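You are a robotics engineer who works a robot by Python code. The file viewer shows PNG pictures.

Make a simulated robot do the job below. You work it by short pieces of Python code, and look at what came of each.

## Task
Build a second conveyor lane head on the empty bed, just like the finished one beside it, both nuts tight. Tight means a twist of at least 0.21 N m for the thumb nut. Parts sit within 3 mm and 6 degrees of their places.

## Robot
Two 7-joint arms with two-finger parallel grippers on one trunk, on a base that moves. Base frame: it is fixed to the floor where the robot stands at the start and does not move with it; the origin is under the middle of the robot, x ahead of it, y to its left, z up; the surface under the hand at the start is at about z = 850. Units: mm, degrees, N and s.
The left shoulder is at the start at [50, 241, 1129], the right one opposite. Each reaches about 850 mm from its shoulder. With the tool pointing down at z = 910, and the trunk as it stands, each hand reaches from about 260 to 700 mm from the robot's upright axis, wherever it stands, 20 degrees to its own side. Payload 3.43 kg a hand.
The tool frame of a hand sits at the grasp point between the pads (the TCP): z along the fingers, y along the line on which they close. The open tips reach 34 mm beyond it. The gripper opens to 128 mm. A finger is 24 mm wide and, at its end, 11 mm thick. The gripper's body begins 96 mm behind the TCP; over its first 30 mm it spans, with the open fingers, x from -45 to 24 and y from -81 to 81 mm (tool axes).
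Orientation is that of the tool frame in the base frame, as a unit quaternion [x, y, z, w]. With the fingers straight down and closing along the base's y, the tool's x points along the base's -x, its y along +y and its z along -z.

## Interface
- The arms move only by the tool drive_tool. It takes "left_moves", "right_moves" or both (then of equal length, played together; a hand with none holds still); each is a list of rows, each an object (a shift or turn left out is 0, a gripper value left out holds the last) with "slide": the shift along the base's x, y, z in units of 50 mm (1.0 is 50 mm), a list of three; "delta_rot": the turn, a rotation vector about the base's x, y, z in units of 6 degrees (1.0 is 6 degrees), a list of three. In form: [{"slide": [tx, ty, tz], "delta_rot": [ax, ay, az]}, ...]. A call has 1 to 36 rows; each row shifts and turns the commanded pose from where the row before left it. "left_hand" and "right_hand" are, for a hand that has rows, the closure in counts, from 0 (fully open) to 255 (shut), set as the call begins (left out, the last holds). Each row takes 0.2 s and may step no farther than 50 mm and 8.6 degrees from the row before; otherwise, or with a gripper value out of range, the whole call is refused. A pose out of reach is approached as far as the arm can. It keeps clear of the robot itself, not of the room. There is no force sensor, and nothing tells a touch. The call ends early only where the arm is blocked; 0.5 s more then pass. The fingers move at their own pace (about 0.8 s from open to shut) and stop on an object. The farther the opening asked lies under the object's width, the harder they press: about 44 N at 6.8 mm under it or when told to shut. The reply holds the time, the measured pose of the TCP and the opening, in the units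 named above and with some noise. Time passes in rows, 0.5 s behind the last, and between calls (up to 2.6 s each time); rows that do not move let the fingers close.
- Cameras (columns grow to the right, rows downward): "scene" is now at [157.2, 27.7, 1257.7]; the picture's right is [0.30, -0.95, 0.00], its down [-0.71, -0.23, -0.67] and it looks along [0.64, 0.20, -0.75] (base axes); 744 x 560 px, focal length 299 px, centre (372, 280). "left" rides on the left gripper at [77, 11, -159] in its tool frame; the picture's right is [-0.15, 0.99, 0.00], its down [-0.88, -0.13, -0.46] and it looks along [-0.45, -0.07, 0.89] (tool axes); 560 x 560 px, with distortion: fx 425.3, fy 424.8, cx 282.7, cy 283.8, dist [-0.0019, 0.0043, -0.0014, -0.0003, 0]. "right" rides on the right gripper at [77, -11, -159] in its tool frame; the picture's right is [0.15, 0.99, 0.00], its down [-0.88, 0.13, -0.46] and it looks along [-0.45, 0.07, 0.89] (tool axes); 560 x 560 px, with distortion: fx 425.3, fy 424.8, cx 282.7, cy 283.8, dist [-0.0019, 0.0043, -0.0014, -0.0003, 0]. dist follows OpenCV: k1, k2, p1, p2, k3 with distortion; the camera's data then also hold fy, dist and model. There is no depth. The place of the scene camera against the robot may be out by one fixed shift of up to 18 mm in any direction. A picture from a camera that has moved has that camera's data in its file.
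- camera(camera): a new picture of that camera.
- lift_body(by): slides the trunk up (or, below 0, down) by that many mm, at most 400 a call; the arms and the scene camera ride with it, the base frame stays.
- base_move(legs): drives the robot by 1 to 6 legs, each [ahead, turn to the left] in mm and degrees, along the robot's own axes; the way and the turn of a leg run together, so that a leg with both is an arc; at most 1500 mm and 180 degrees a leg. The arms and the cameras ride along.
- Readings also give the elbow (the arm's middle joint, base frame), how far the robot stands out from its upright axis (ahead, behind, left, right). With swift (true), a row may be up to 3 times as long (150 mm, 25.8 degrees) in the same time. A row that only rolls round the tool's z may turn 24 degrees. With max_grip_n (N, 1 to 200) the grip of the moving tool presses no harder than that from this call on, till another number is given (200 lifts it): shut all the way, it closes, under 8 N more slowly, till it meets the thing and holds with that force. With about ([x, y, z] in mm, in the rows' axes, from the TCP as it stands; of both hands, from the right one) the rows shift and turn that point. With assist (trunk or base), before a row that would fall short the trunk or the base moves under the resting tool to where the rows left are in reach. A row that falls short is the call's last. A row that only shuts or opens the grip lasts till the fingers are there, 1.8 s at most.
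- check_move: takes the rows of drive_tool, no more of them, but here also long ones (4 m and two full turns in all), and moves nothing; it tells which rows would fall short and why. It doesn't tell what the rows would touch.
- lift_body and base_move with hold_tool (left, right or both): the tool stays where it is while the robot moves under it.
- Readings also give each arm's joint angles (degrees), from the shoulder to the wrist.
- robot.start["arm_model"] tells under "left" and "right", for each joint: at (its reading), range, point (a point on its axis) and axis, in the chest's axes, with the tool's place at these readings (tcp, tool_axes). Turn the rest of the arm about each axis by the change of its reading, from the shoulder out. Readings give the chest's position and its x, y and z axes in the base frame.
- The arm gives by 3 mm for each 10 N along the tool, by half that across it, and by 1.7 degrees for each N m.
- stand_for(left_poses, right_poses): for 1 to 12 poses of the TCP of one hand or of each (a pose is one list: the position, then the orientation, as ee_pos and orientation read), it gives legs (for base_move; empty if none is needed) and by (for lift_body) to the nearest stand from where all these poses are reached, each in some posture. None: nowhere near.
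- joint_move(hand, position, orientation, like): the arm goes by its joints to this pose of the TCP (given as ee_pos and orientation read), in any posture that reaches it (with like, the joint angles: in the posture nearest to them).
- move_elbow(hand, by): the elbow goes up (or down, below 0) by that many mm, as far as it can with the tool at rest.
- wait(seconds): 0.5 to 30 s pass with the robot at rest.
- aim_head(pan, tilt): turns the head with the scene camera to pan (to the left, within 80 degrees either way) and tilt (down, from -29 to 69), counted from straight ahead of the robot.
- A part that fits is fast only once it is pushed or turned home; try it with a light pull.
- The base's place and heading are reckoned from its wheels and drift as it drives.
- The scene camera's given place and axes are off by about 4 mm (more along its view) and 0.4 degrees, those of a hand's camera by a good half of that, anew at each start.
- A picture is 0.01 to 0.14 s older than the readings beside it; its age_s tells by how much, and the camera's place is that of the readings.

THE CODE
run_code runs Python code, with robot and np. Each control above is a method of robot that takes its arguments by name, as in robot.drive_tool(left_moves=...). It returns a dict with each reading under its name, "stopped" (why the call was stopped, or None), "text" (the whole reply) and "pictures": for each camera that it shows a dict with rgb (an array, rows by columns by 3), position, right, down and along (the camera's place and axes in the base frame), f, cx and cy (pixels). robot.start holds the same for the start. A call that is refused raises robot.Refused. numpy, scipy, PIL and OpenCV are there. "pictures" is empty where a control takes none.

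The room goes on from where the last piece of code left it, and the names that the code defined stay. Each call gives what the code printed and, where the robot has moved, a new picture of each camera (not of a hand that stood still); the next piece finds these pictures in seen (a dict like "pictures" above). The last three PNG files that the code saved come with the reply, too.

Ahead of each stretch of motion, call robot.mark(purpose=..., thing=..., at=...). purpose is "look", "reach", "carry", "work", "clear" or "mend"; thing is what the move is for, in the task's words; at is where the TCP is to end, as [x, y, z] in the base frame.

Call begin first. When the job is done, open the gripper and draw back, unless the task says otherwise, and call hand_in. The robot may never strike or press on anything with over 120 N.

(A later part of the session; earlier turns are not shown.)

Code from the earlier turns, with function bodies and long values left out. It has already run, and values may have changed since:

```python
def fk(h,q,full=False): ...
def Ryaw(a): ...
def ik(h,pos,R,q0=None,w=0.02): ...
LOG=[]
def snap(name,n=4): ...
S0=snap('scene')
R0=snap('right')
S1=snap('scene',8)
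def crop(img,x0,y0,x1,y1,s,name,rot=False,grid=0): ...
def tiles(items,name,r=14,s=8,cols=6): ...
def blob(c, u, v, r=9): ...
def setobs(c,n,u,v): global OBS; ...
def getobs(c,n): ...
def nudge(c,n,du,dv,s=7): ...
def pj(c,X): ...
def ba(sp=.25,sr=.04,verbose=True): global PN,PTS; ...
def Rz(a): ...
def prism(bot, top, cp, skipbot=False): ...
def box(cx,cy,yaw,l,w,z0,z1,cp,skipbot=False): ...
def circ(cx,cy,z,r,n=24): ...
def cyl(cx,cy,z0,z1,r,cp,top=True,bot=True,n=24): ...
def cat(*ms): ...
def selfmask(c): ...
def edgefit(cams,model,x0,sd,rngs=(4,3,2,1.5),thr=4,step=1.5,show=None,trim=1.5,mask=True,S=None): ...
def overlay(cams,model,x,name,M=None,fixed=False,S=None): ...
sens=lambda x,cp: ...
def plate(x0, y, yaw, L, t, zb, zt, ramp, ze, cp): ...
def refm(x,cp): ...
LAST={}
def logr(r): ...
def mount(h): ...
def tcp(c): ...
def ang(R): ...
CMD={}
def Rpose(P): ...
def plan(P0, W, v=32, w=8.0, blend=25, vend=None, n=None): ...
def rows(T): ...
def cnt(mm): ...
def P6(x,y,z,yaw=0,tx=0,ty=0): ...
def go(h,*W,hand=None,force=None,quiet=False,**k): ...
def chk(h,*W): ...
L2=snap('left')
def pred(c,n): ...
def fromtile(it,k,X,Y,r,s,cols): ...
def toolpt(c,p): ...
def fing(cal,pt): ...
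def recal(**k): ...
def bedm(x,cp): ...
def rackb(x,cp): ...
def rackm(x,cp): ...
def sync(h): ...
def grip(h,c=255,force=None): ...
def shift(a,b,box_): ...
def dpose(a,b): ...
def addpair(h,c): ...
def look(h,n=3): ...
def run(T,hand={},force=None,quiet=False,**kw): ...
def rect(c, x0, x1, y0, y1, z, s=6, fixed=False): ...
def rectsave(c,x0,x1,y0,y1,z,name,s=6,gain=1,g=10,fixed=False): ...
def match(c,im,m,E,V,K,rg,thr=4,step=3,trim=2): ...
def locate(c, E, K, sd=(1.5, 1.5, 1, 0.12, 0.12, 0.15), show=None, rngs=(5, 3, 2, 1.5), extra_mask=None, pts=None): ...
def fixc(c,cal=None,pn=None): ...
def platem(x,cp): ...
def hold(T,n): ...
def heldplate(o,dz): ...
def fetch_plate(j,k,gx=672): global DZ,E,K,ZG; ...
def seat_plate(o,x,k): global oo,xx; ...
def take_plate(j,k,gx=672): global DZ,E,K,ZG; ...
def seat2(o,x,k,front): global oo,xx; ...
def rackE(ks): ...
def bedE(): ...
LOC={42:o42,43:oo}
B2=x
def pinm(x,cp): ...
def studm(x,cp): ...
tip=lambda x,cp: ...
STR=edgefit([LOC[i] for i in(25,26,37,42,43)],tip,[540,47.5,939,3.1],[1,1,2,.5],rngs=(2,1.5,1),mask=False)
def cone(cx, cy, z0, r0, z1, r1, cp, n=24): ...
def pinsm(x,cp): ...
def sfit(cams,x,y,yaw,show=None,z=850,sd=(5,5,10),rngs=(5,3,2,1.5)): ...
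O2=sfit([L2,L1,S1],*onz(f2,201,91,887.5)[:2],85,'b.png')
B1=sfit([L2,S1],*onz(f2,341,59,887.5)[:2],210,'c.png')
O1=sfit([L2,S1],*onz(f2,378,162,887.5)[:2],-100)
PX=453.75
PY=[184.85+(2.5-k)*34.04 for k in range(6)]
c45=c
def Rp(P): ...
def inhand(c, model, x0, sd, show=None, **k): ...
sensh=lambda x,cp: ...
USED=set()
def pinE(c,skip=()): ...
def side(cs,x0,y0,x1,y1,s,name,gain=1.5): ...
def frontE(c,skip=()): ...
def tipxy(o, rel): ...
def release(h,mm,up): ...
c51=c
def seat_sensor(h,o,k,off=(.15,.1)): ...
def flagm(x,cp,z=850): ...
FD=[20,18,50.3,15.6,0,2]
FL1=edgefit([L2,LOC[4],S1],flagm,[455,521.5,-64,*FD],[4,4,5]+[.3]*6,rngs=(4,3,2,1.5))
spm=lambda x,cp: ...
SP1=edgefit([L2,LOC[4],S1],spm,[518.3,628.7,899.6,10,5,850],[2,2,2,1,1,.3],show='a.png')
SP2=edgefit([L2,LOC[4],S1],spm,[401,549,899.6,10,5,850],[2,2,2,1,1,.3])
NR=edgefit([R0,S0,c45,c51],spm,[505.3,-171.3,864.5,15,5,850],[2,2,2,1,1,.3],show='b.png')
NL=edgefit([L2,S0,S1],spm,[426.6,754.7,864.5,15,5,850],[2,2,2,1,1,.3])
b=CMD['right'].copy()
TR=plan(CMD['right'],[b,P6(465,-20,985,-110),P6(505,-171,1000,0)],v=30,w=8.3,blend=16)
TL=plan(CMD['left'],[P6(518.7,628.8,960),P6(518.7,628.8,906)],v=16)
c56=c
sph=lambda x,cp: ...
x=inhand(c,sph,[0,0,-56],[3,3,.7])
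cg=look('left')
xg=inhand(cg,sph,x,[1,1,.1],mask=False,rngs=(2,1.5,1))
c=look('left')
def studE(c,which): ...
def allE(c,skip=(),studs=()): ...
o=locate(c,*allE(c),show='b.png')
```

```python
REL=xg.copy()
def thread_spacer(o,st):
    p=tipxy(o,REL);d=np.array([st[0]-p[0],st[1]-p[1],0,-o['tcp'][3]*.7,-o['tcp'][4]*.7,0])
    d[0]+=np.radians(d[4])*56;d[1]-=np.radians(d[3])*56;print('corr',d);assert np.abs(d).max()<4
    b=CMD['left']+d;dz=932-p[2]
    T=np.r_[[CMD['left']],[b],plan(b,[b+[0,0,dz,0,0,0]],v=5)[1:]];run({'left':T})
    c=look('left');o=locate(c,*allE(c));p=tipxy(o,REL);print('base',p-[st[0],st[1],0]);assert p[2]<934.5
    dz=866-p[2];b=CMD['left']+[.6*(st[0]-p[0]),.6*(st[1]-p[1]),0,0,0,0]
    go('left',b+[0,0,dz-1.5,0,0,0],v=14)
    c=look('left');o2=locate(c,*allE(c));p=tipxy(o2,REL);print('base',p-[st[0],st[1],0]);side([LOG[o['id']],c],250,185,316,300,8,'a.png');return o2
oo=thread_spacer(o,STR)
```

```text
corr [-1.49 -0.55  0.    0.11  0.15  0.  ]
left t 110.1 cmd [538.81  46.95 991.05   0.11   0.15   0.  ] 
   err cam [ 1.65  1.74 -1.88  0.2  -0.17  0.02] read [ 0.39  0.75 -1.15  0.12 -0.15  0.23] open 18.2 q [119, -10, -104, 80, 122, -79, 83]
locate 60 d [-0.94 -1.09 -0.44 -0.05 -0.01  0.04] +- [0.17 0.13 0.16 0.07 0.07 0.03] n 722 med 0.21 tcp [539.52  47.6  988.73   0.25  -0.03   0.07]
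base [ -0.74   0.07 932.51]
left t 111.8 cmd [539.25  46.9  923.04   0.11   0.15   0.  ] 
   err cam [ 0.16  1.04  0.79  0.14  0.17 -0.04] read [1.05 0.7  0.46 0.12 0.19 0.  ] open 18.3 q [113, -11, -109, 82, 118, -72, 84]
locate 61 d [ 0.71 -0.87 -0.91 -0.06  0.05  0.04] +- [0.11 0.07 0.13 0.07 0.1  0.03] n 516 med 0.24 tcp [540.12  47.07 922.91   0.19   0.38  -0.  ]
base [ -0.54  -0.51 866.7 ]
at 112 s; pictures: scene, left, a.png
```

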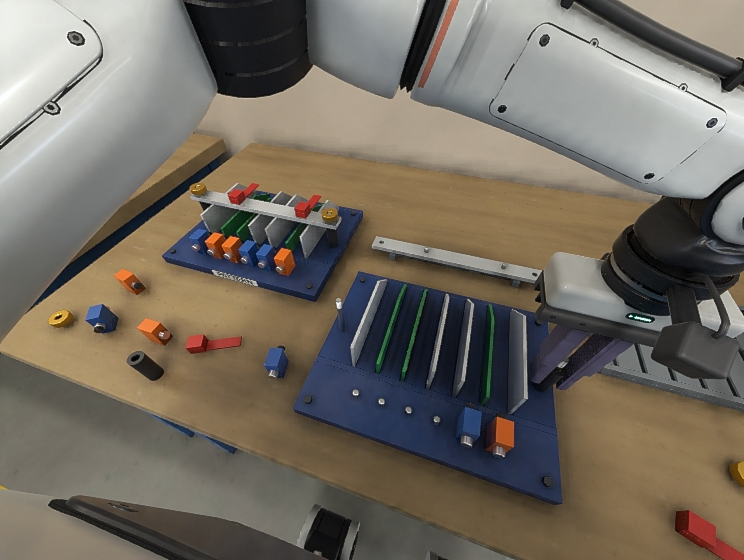

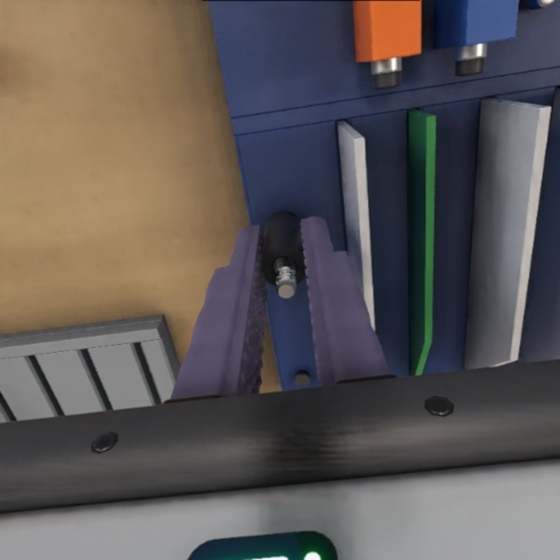

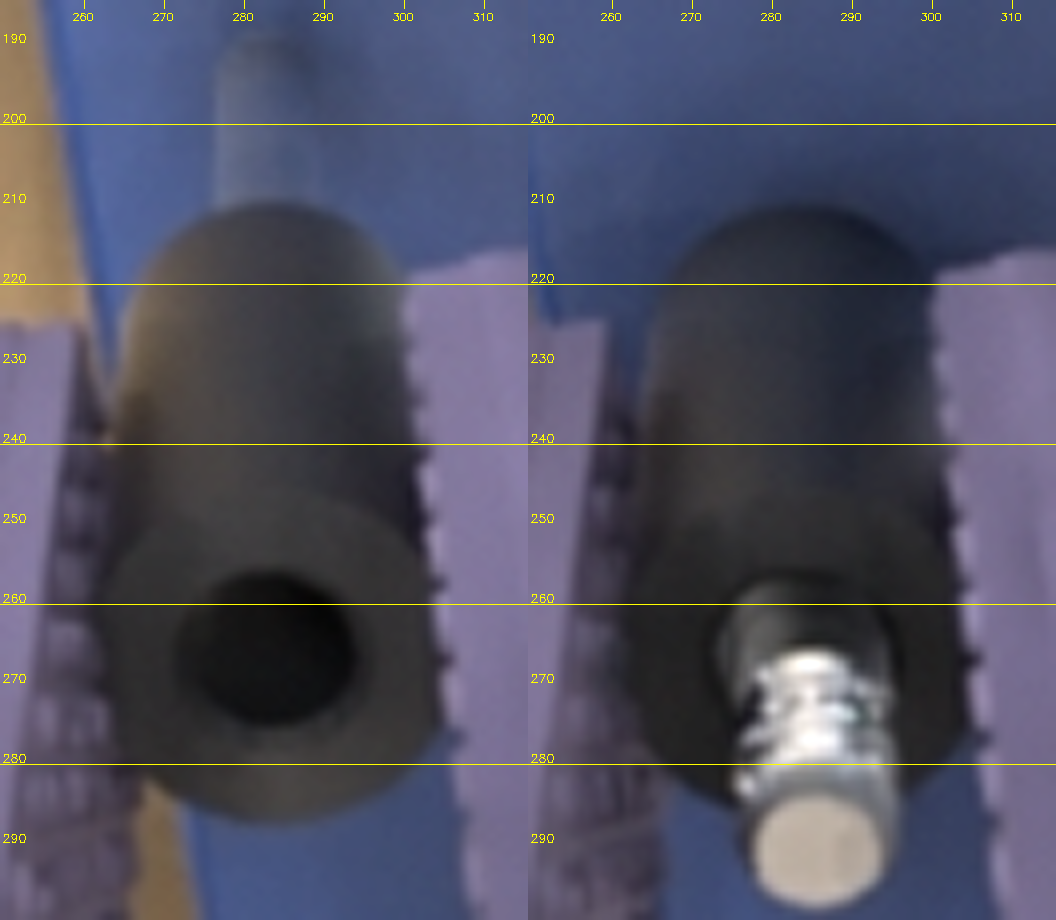

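```python
robot.mark(purpose='clear',thing='spacer on the right stud',at=[540,47.5,990])
release('left',28,1.5)
c=look('left');o=locate(c,*allE(c));CMD['left'][:3]=o['tcp'][:3]+[0,.3,.8];CMD['left'][3:5]=[.1,.1]
def reach_sensor(S,yaw,via,name):
    global REL,c_open
    robot.mark(purpose='reach',thing=name,at=[S[0],S[1],899.5])
    go('left',*via,P6(S[0],S[1],955,yaw),P6(S[0],S[1],899.5,yaw),v=34,w=8.1,blend=18,hand=None)
    c_open=look('left');x=inhand(c_open,sensh,[0,0,0,-49.6],[3,3,3,.5],show='a.png');print('in hand',x);REL=[x[0],-.2,x[3]];return x
b=CMD['left'].copy();b[2]=995
x=reach_sensor(B2,13.6,[b,P6(475,320,985,10)],'blue sensor left of the bed')
```

```text
left t 112.8 cmd [539.25  46.9  924.54   0.11   0.15   0.  ] 
   err cam [-1.52  0.67 -0.55  0.12  0.27 -0.14] read [ 0.65  1.1  -0.94  0.12  0.19  0.  ] open 28.2 q [114, -11, -109, 82, 118, -72, 84]
locate 62 d [ 1.43 -0.83 -0.6  -0.07 -0.    0.11] +- [0.11 0.08 0.13 0.08 0.09 0.03] n 521 med 0.25 tcp [539.16  46.74 923.39   0.16   0.42  -0.03]
left t 116.4 cmd [461.43 387.63 899.5    0.     0.    13.6 ] 
   err cam [ 0.67  1.03  0.6  -0.33  0.26 -0.26] read [ 0.87  1.27  0.4  -0.27  0.31 -0.16] open 28.2 q [124, 58, -126, 140, 98, -73, 89]
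in hand [ -0.17  -0.29  -0.56 -49.09]
at 116 s; pictures: scene, left, a.png
```

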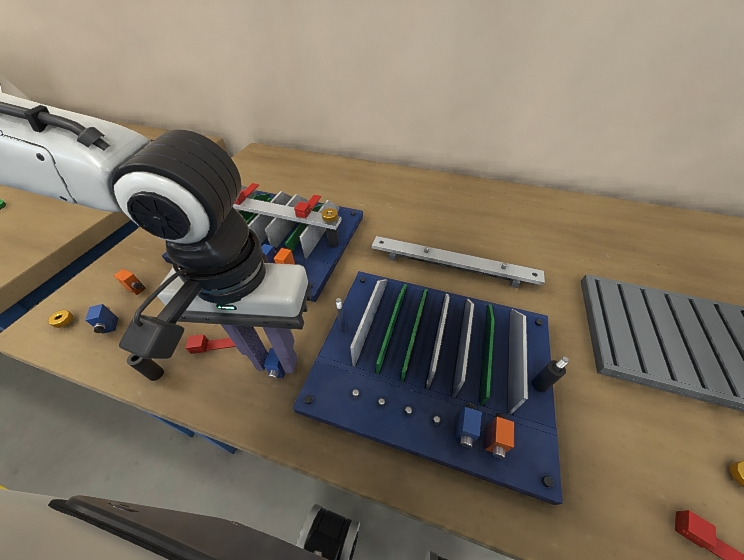

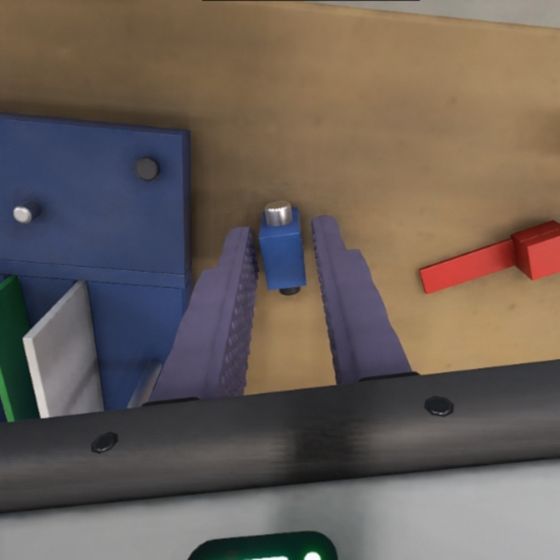

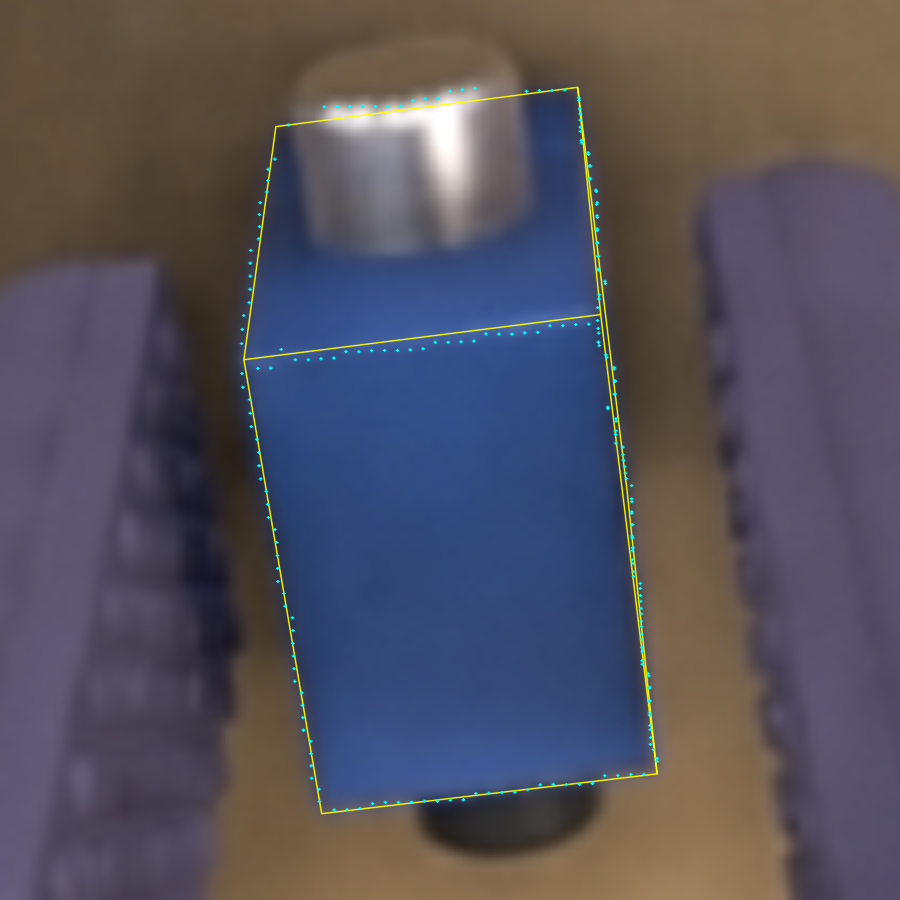

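```python
def carry_sensor(k,name,via=()):
    grip('left',255);assert 14<LAST['left']['o']<19
    cg=look('left');m=LAST['left']['m'];b=CMD['left'].copy()
    CMD['left'][:2]+=.6*(m[:2]-b[:2]);CMD['left'][3:5]+=.6*(m[3:5]-b[3:5])
    b=CMD['left'].copy();b[2]=952;b[3:5]=0
    robot.mark(purpose='carry',thing=name,at=[PX,PY[k],917.5])
    tx=PX-REL[0]
    go('left',b,*via,P6(tx,PY[k]+.8,955),P6(tx,PY[k]+.8,931),v=34,w=8.1,blend=16)
    c=look('left');o=locate(c,*frontE(c,[k]),show='b.png');print('base',tipxy(o,REL)-[PX,PY[k],0])
    side([c_open,cg,c],250,185,316,300,8,'a.png');return o
o=carry_sensor(3,'blue sensor to the fourth pin')
```

```text
left t 117.1 cmd [461.43 387.63 899.5    0.     0.    13.6 ] 
   err cam [ 0.65  0.96  0.44 -0.33  0.23 -0.25] read [ 0.87  1.17  0.2  -0.27  0.31 -0.16] open 16.8 q [124, 58, -126, 140, 97, -73, 89]
left t 119.5 cmd [453.92 168.63 931.     0.     0.     0.  ] 
   err cam [-0.51  1.55 -0.92  0.43  0.02 -0.01] read [ 0.78  1.17 -0.2   0.46  0.    0.11] open 16.8 q [121, 10, -108, 120, 112, -66, 100]
locate 65 d [-0.43 -1.63 -0.54 -0.05 -0.01 -0.04] +- [0.11 0.11 0.13 0.06 0.1  0.03] n 589 med 0.27 tcp [452.98 168.55 929.55   0.38   0.01  -0.05]
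base [ -0.94   0.84 880.45]
at 120 s; pictures: scene, left, b.png, a.png
```

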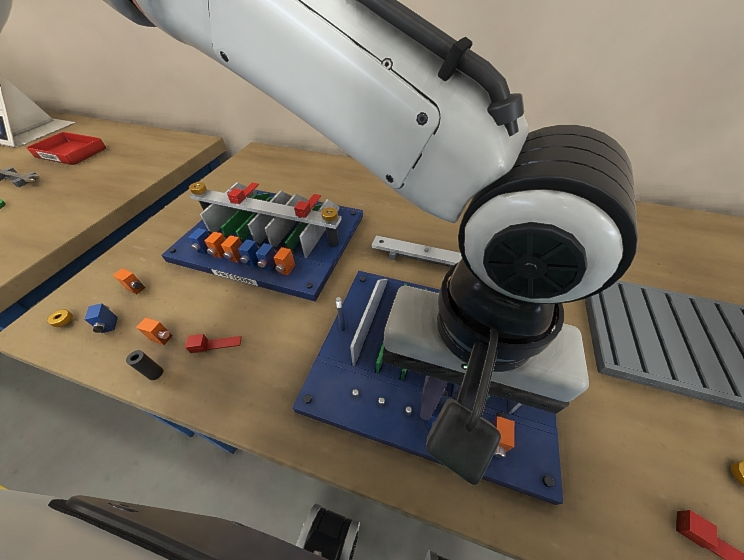

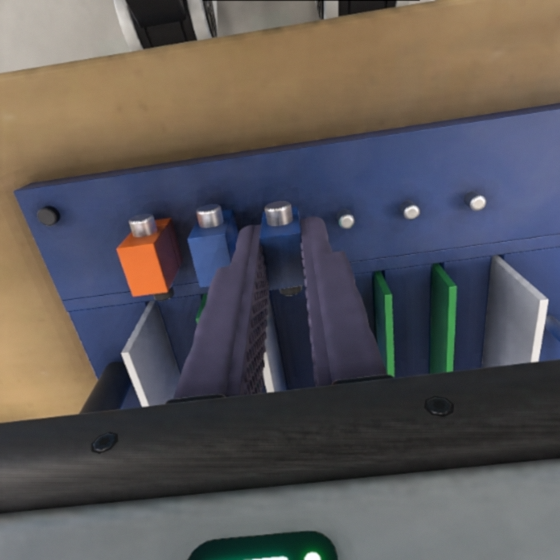

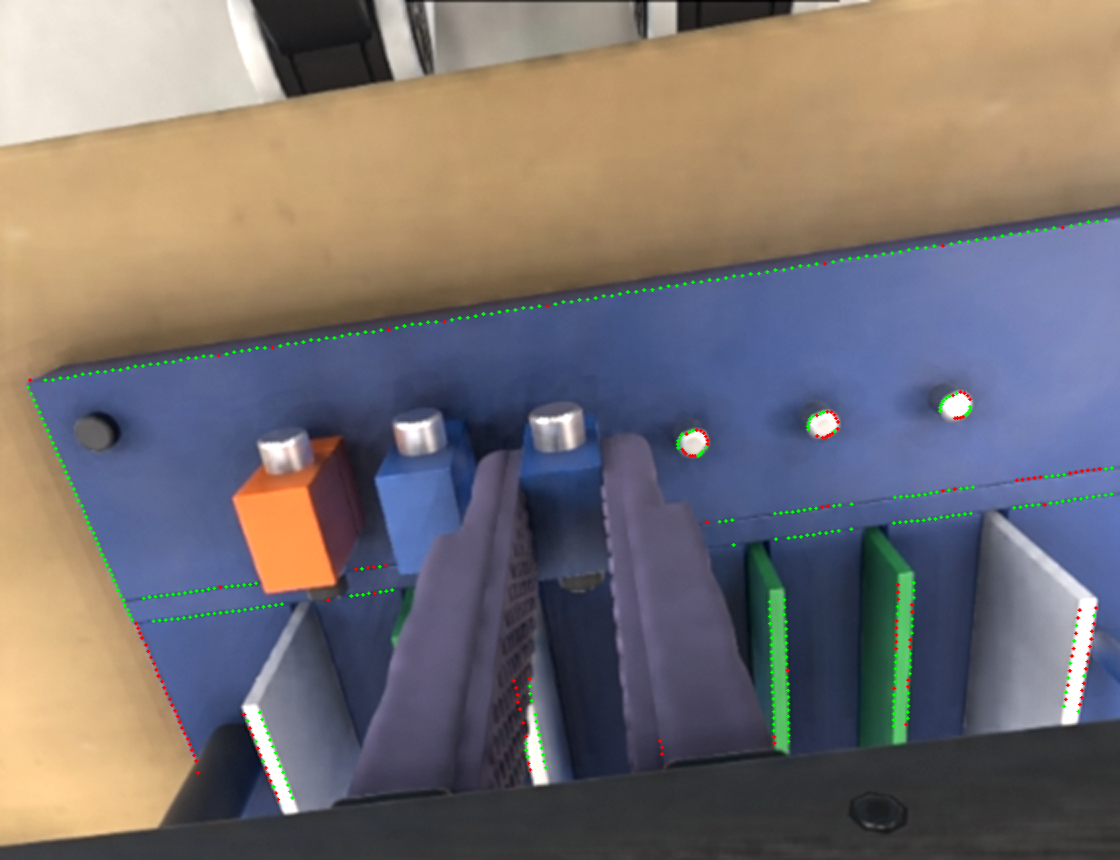

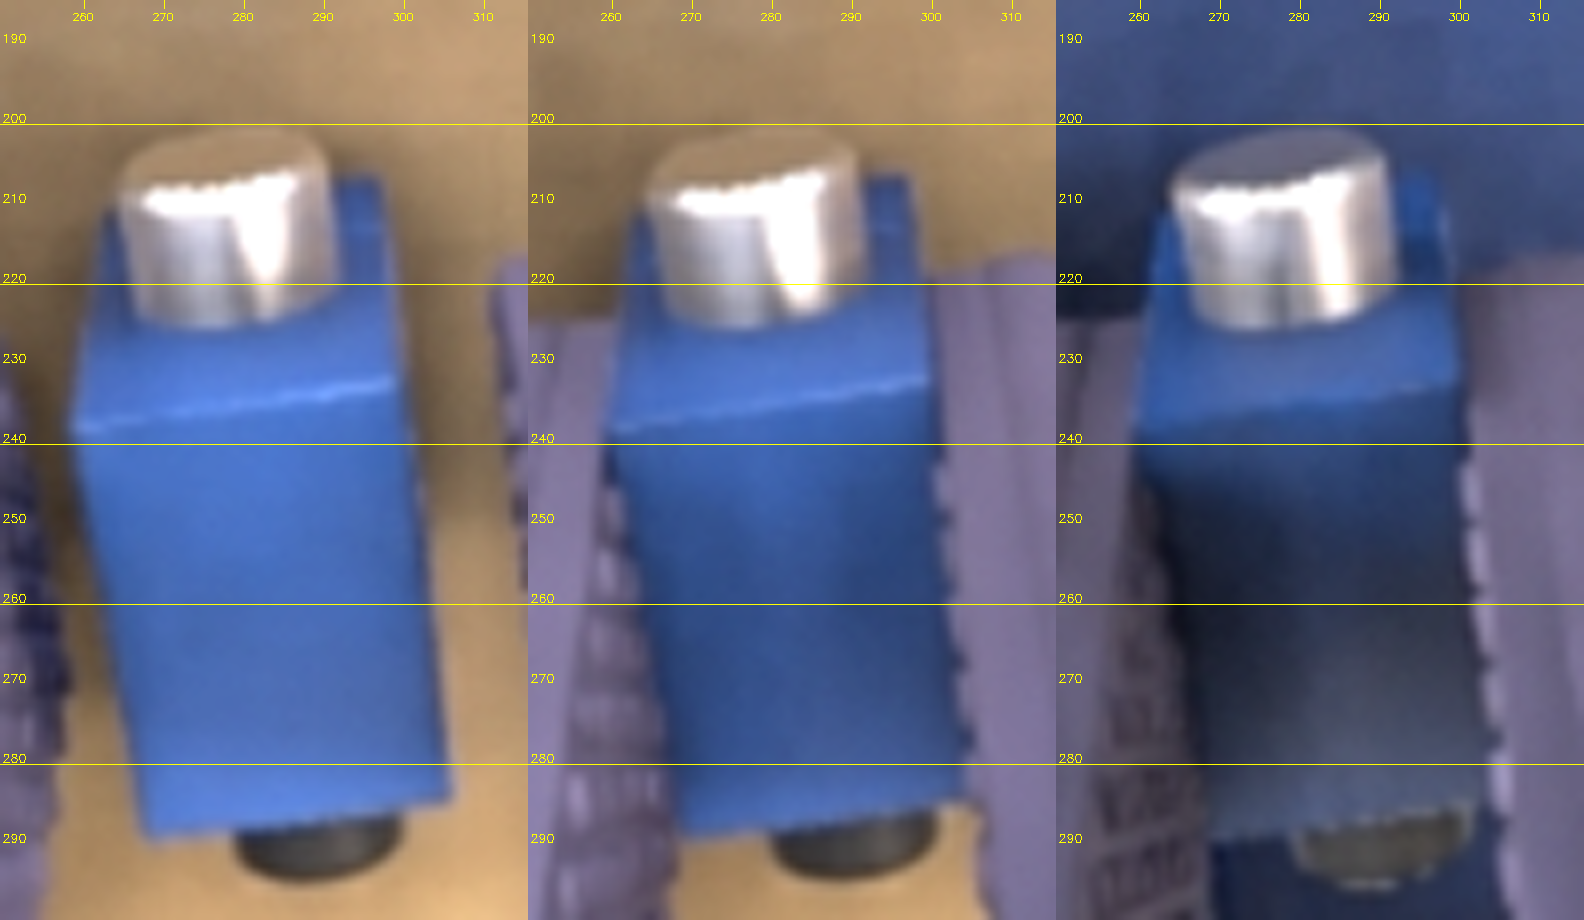

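```python
def pinoff(o,k):
    ks=[j for j in range(6) if j not in USED and j!=k];r=[]
    if ks: r.append(edgefit([o],lambda x,cp:cat(*[cone(PX+x[0],PY[j]+x[1],874.85,3.66,877.2,3.02,cp) for j in ks]),[0,0],[1,1],rngs=(2,1.5,1)))
    for j in (k+1,k+2):
        if j<6:r.append(edgefit([o],lambda x,cp:box(PX+x[0],PY[j]+x[1],x[2],25.8,17.8,868,905.5,cp),[0,0,0],[1,1,2],rngs=(2,1.5,1))[:2])
    print('offsets',r);return np.clip(np.mean(r,0),-.6,.6)
off=pinoff(o,3)
oo=seat_sensor('left',o,3,off*.7)
```

```text
offsets [array([-0.49,  0.33]), array([-0.85,  0.26]), array([-0.89,  0.42])]
corr [ 0.52 -0.61  0.    0.    0.    0.  ]
left t 120.9 cmd [454.45 168.02 915.05   0.     0.     0.  ] 
   err cam [ 0.32 -0.12 11.73  0.53 -0.13  0.09] read [ 0.65  0.48 12.25  0.57 -0.11  0.11] open 16.8 q [120, 9, -108, 119, 112, -66, 100]
locate 66 d [ 0.08  0.14 -0.53 -0.03 -0.05 -0.05] +- [0.1  0.11 0.13 0.06 0.1  0.03] n 584 med 0.27 tcp [454.84 168.04 926.25   0.51  -0.18   0.03]
base [  1.07   0.44 877.16]
at 121 s; pictures: scene, left, a.png
```

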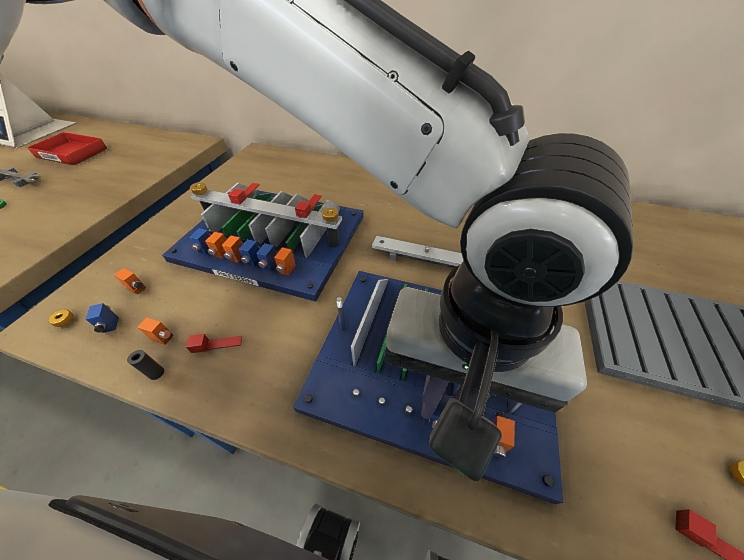

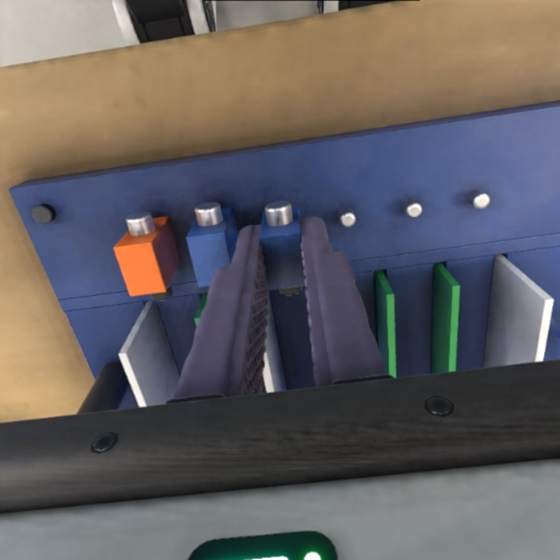

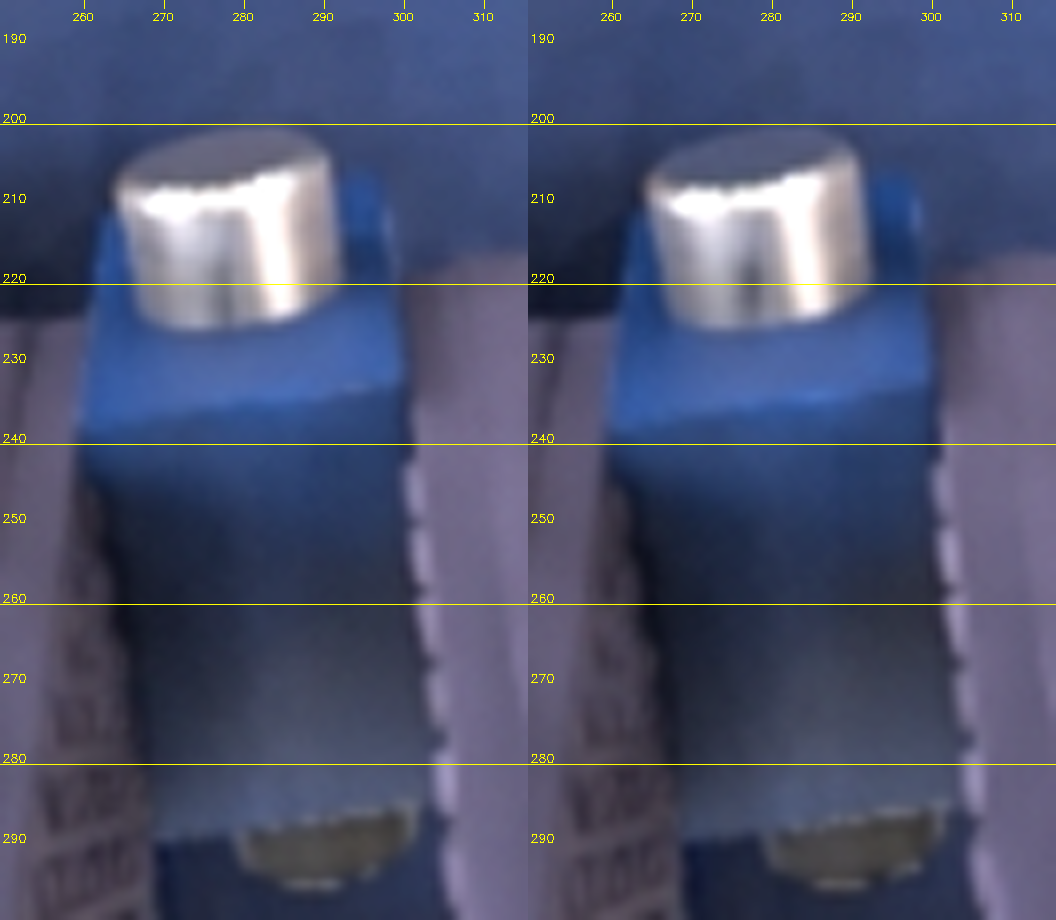

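```python
robot.mark(purpose='mend',thing='blue sensor onto the fourth pin',at=[453.3,168,927])
b=CMD['left'].copy()
T=np.array([b,b+[0,0,6.5,0,0,0],b+[-.3,0,12,-.15,0,0],b+[-1.2,.2,13.3,-.3,0,0]])
run({'left':T})
c=look('left');o=locate(c,*frontE(c,[3]));print('base',tipxy(o,REL)-[PX,PY[3],0]);off=pinoff(o,3)
```

```text
left t 121.9 cmd [453.25 168.22 928.35  -0.3    0.     0.  ] 
   err cam [-1.24  1.76 -0.73  0.36 -0.32  0.09] read [-0.75  1.38 -0.55  0.3  -0.34  0.23] open 16.8 q [120, 10, -108, 120, 112, -66, 101]
locate 67 d [ 0.57 -1.42 -1.08 -0.09 -0.01 -0.08] +- [0.1  0.11 0.13 0.06 0.1  0.03] n 561 med 0.26 tcp [452.57 168.56 926.54  -0.03  -0.33   0.01]
base [ -1.06   0.51 877.45]
offsets [array([-0.51,  0.35]), array([-0.92,  0.23]), array([-0.93,  0.39])]
at 122 s; pictures: scene
```

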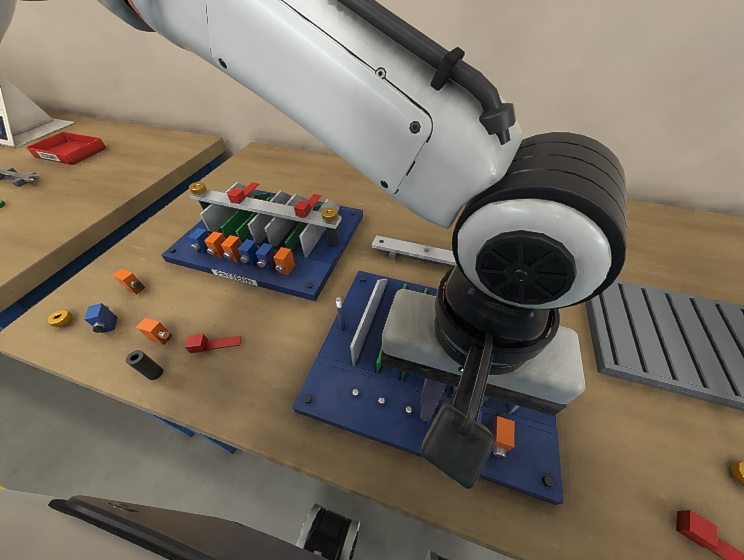

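```python
robot.mark(purpose='carry',thing='blue sensor onto the fourth pin',at=[453.3,168,917.5])
def start_on(h,o,k,off,drift=(0,0),zin=873.8):
    p=tipxy(o,REL);d=np.array([PX+off[0]-p[0]-drift[0],PY[k]+off[1]-p[1]-drift[1],0,0,0,0]);print('corr',d);assert np.abs(d).max()<4
    b=CMD[h]+d;T=[CMD[h]]+([b] if np.abs(d).max()>.6 else [])
    run({h:np.r_[T,plan(b,[b+[0,0,zin-p[2],0,0,0]],v=3)[1:]]})
    c=look(h);o=locate(c,*frontE(c,[k]));p=tipxy(o,REL);print('base',p-[PX,PY[k],0]);return o,p[2]<875.8
def press_on(h,o,k):
    p=tipxy(o,REL);go(h,CMD[h]+[0,0,868-p[2]-3.2,0,0,0],v=5)
    c=look(h);oo=locate(c,*frontE(c,[k]));print('base',tipxy(oo,REL)-[PX,PY[k],0]);side([LOG[o['id']],c],250,185,316,300,8,'a.png');return oo
o,ok=start_on('left',o,3,[-.7,.33],drift=(.5,0))
if ok: oo=press_on('left',o,3)
```

```text
corr [-0.14 -0.18  0.    0.    0.    0.  ]
left t 122.7 cmd [453.11 168.04 924.7   -0.3    0.     0.  ] 
   err cam [ 0.77  1.   -0.63  0.4  -0.28 -0.  ] read [ 0.49  0.26 -0.    0.3  -0.34  0.23] open 16.8 q [120, 9, -108, 120, 111, -66, 101]
locate 68 d [-0.77 -0.93 -0.06 -0.1  -0.03 -0.  ] +- [0.1  0.11 0.13 0.06 0.1  0.03] n 561 med 0.27 tcp [453.11 168.12 924.01  -0.    -0.32   0.  ]
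base [ -0.54   0.09 874.92]
left t 123.8 cmd [453.11 168.04 914.58  -0.3    0.     0.  ] 
   err cam [-0.5  -0.05  3.36  0.11  0.    0.03] read [1.69 1.36 3.42 0.3  0.   0.23] open 16.8 q [120, 9, -109, 120, 110, -65, 101]
locate 69 d [ 0.79  0.26 -1.43  0.08 -0.04  0.  ] +- [0.09 0.11 0.13 0.07 0.1  0.04] n 520 med 0.28 tcp [453.4  168.25 916.52  -0.11  -0.04   0.04]
base [ -0.5    0.12 867.42]
at 124 s; pictures: scene, left, a.png
```

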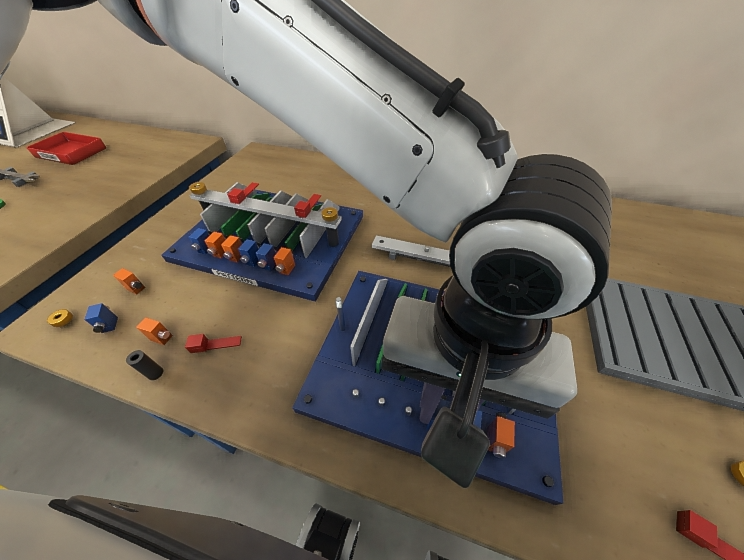

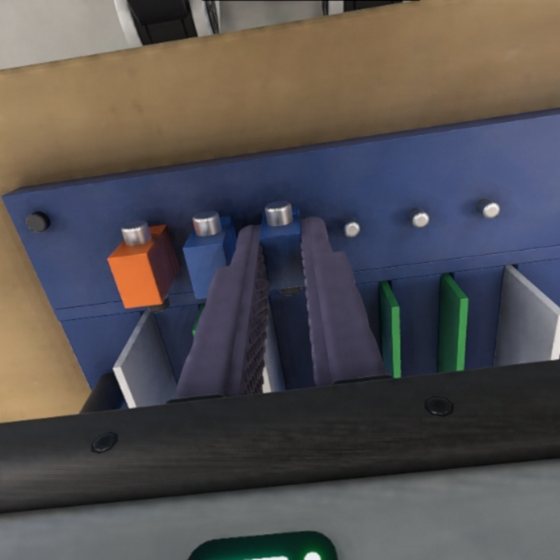

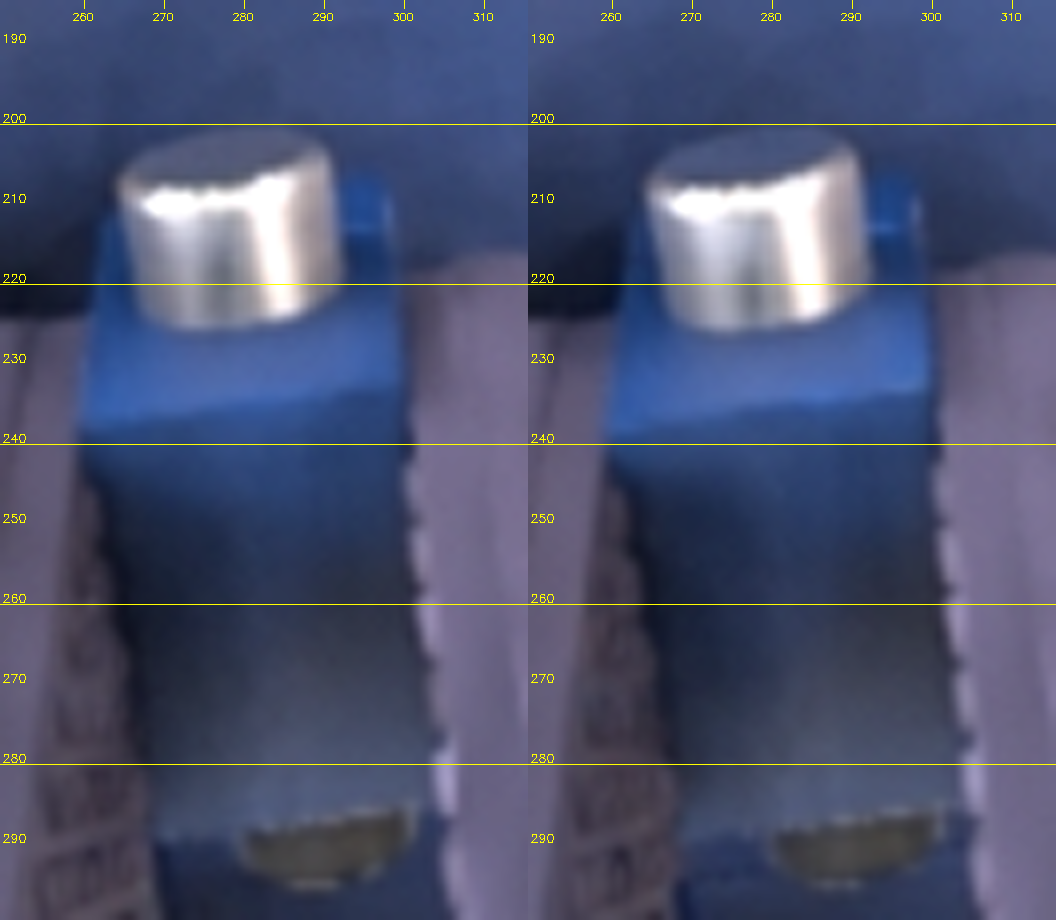

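```python
O2=sfit([c56,L2],*O2);O1=sfit([c56,L2],*O1);B1=sfit([c56,L2],*B1);print(O2,O1,B1)
def next_sensor(kdone,S,yaw,name,via=()):
    global REL,c_open
    robot.mark(purpose='clear',thing='sensor just set on its pin',at=[PX,PY[kdone],960])
    release('left',22.5,2.8);USED.add(kdone)
    c=look('left');o=locate(c,*frontE(c));CMD['left'][:3]=o['tcp'][:3]+[.3,.2,.6];CMD['left'][3:5]=o['tcp'][3:5]
    robot.mark(purpose='reach',thing=name,at=[S[0],S[1],899.5])
    b=CMD['left'].copy();b[2]=972
    go('left',b,*via,P6(S[0],S[1],965,yaw),P6(S[0],S[1],935,yaw),v=36,w=8.1,blend=18)
    c=look('left');z=tcp(c)[0][2];x=inhand(c,sensh,[0,0,0,850-z],[3,3,3,.5],rngs=(6,4,2,1.5));print('from above',x)
    d=Rz(yaw)@[x[0],x[1]+.2,0];assert np.abs(d).max()<5
    b=CMD['left']+[d[0],d[1],0,0,0,x[2]*.7];b[2]=899.5
    T=plan(CMD['left'],[b],v=12);run({'left':T},{'left':cnt(28)})
    c_open=look('left');x=inhand(c_open,sensh,[0,0,0,-49.3],[3,3,3,.5],show='a.png');print('in hand',x);REL=[x[0],-.2,x[3]];return x
x=next_sensor(3,O2,O2[2],'orange sensor on the left')
```

```text
[449.22 584.41  89.85] [515.25 700.94 -98.44] [443.1  680.48 217.01]
left t 124.6 cmd [453.11 168.04 917.38  -0.3    0.     0.  ] 
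   err cam [ 0.22  1.18 -1.74  0.28  0.    0.01] read [ 0.59  0.56 -0.28  0.3   0.11  0.23] open 22.7 q [120, 9, -109, 120, 110, -64, 102]
locate 70 d [-0.21 -1.4  -0.18 -0.02 -0.03  0.04] +- [0.09 0.1  0.13 0.06 0.1  0.03] n 512 med 0.27 tcp [453.11 167.83 915.46  -0.04  -0.03   0.04]
left t 128.0 cmd [449.22 584.41 935.     0.     0.    89.85] 
   err cam [-1.2   0.09  0.   -0.06 -0.07 -0.15] read [-1.42  0.39  2.   -0.16  0.   -0.02] open 22.7 q [133, 102, -119, 130, 93, -105, 121]
from above [  0.47  -2.55   0.14 -85.5 ]
left t 129.3 cmd [451.58 584.87 899.5    0.     0.    89.95] 
   err cam [-0.14 -0.64  1.11 -0.12  0.01 -0.3 ] read [-0.68 -0.17  1.3  -0.16  0.   -0.11] open 27.8 q [129, 102, -123, 130, 88, -99, 120]
in hand [ -0.43   0.97   0.69 -50.37]
at 129 s; pictures: scene, left, a.png
```

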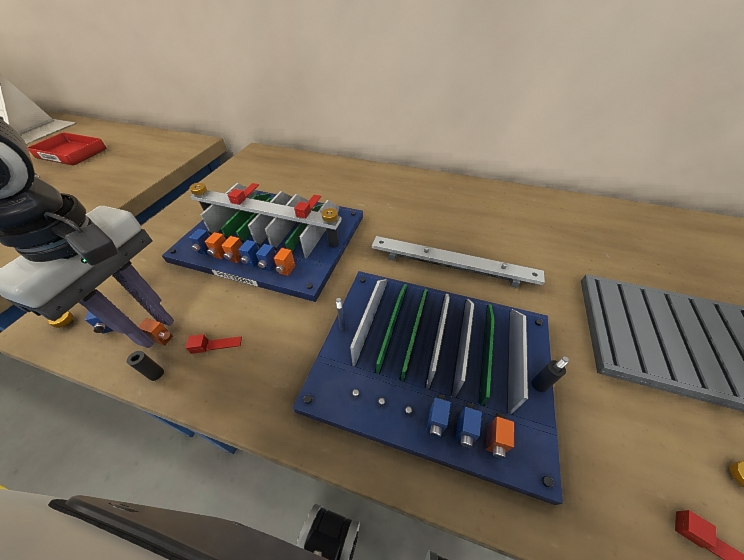

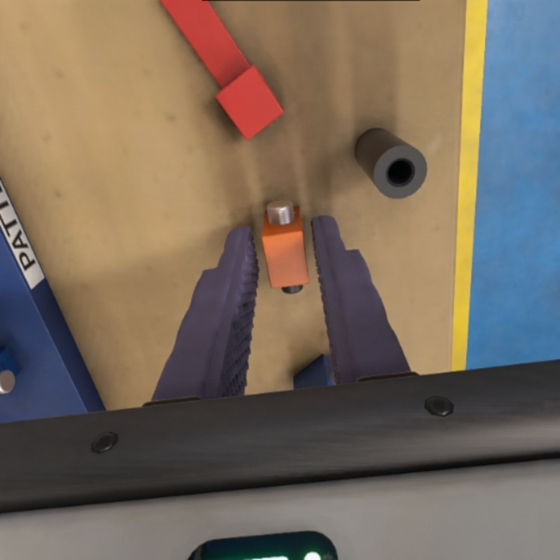

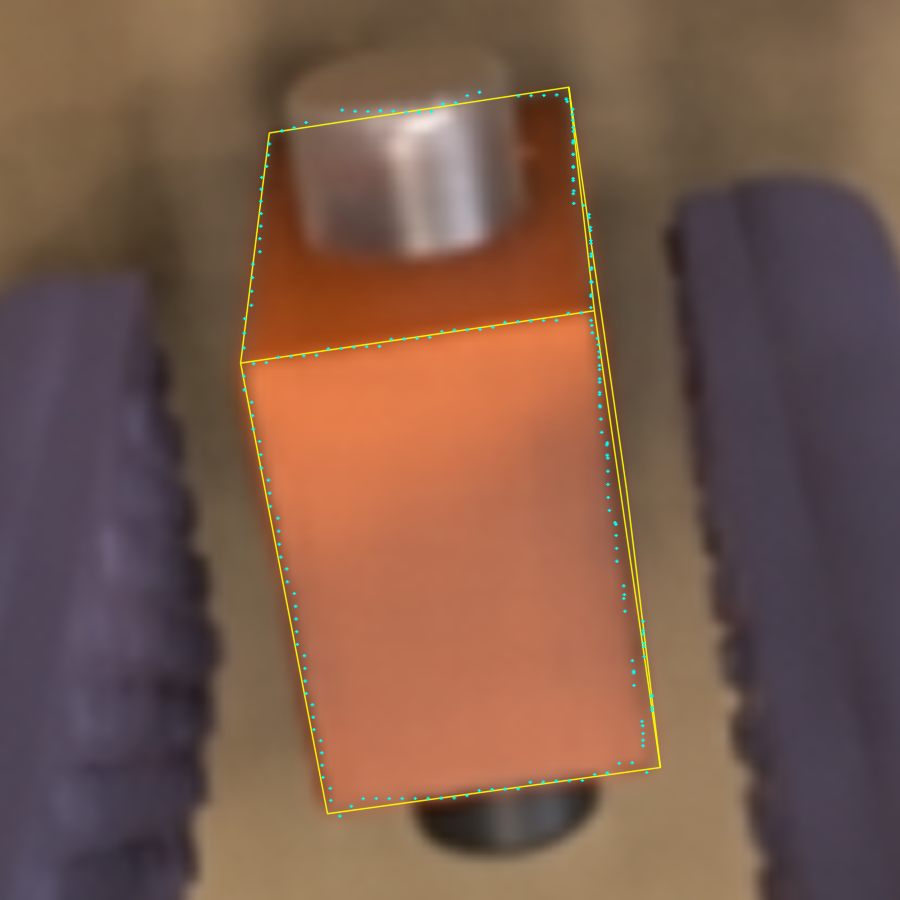

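```python
REL=[-.55,-.2,-50.1]
def carry_sensor(k,name,via=()):
    grip('left',255);assert 14<LAST['left']['o']<19
    cg=look('left');m=LAST['left']['m'];b=CMD['left'].copy()
    CMD['left'][:2]+=.5*(m[:2]-b[:2])
    b=CMD['left'].copy();b[2]=955;b[3:5]=0
    robot.mark(purpose='carry',thing=name,at=[PX,PY[k],917.5])
    tx=PX-REL[0]-.5;zh=880.2-REL[2]
    T=plan(CMD['left'],[b,*via,P6(tx,PY[k]+.5,958),P6(tx,PY[k]+.5,zh+7)],v=34,w=8.1,blend=16)
    T=np.r_[T,[P6(tx,PY[k]+.5,zh+3.5),P6(tx,PY[k]+.5,zh+1.5),P6(tx,PY[k]+.5,zh+.5)]]
    run({'left':T})
    c=look('left');o=locate(c,*frontE(c,[k]),show='b.png');print('base',tipxy(o,REL)-[PX,PY[k],0])
    side([c_open,cg,c],250,185,316,300,8,'a.png');return o
o=carry_sensor(2,'orange sensor to the third pin');off=pinoff(o,2)
```

```text
left t 130.1 cmd [451.58 584.87 899.5    0.     0.    89.95] 
   err cam [-0.09 -0.73  1.01 -0.12  0.03 -0.3 ] read [-0.68 -0.17  1.2  -0.16  0.   -0.11] open 16.9 q [129, 102, -123, 130, 88, -99, 120]
left t 134.0 cmd [453.8  202.37 930.8    0.     0.     0.  ] 
   err cam [-0.27  0.78  2.15 -0.27 -0.09  0.02] read [ 0.3   0.63  2.2  -0.23 -0.    0.11] open 16.9 q [114, 18, -103, 125, 106, -73, 102]
locate 74 d [-0.19 -0.88 -0.59 -0.09 -0.11 -0.05] +- [0.11 0.11 0.16 0.06 0.11 0.03] n 613 med 0.32 tcp [453.33 202.27 932.37  -0.36  -0.2   -0.03]
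base [ -0.8   -0.12 882.27]
offsets [array([-0.48,  0.16]), array([-0.79, -0.04]), array([-0.82,  0.02])]
at 134 s; pictures: scene, left, b.png, a.png
```

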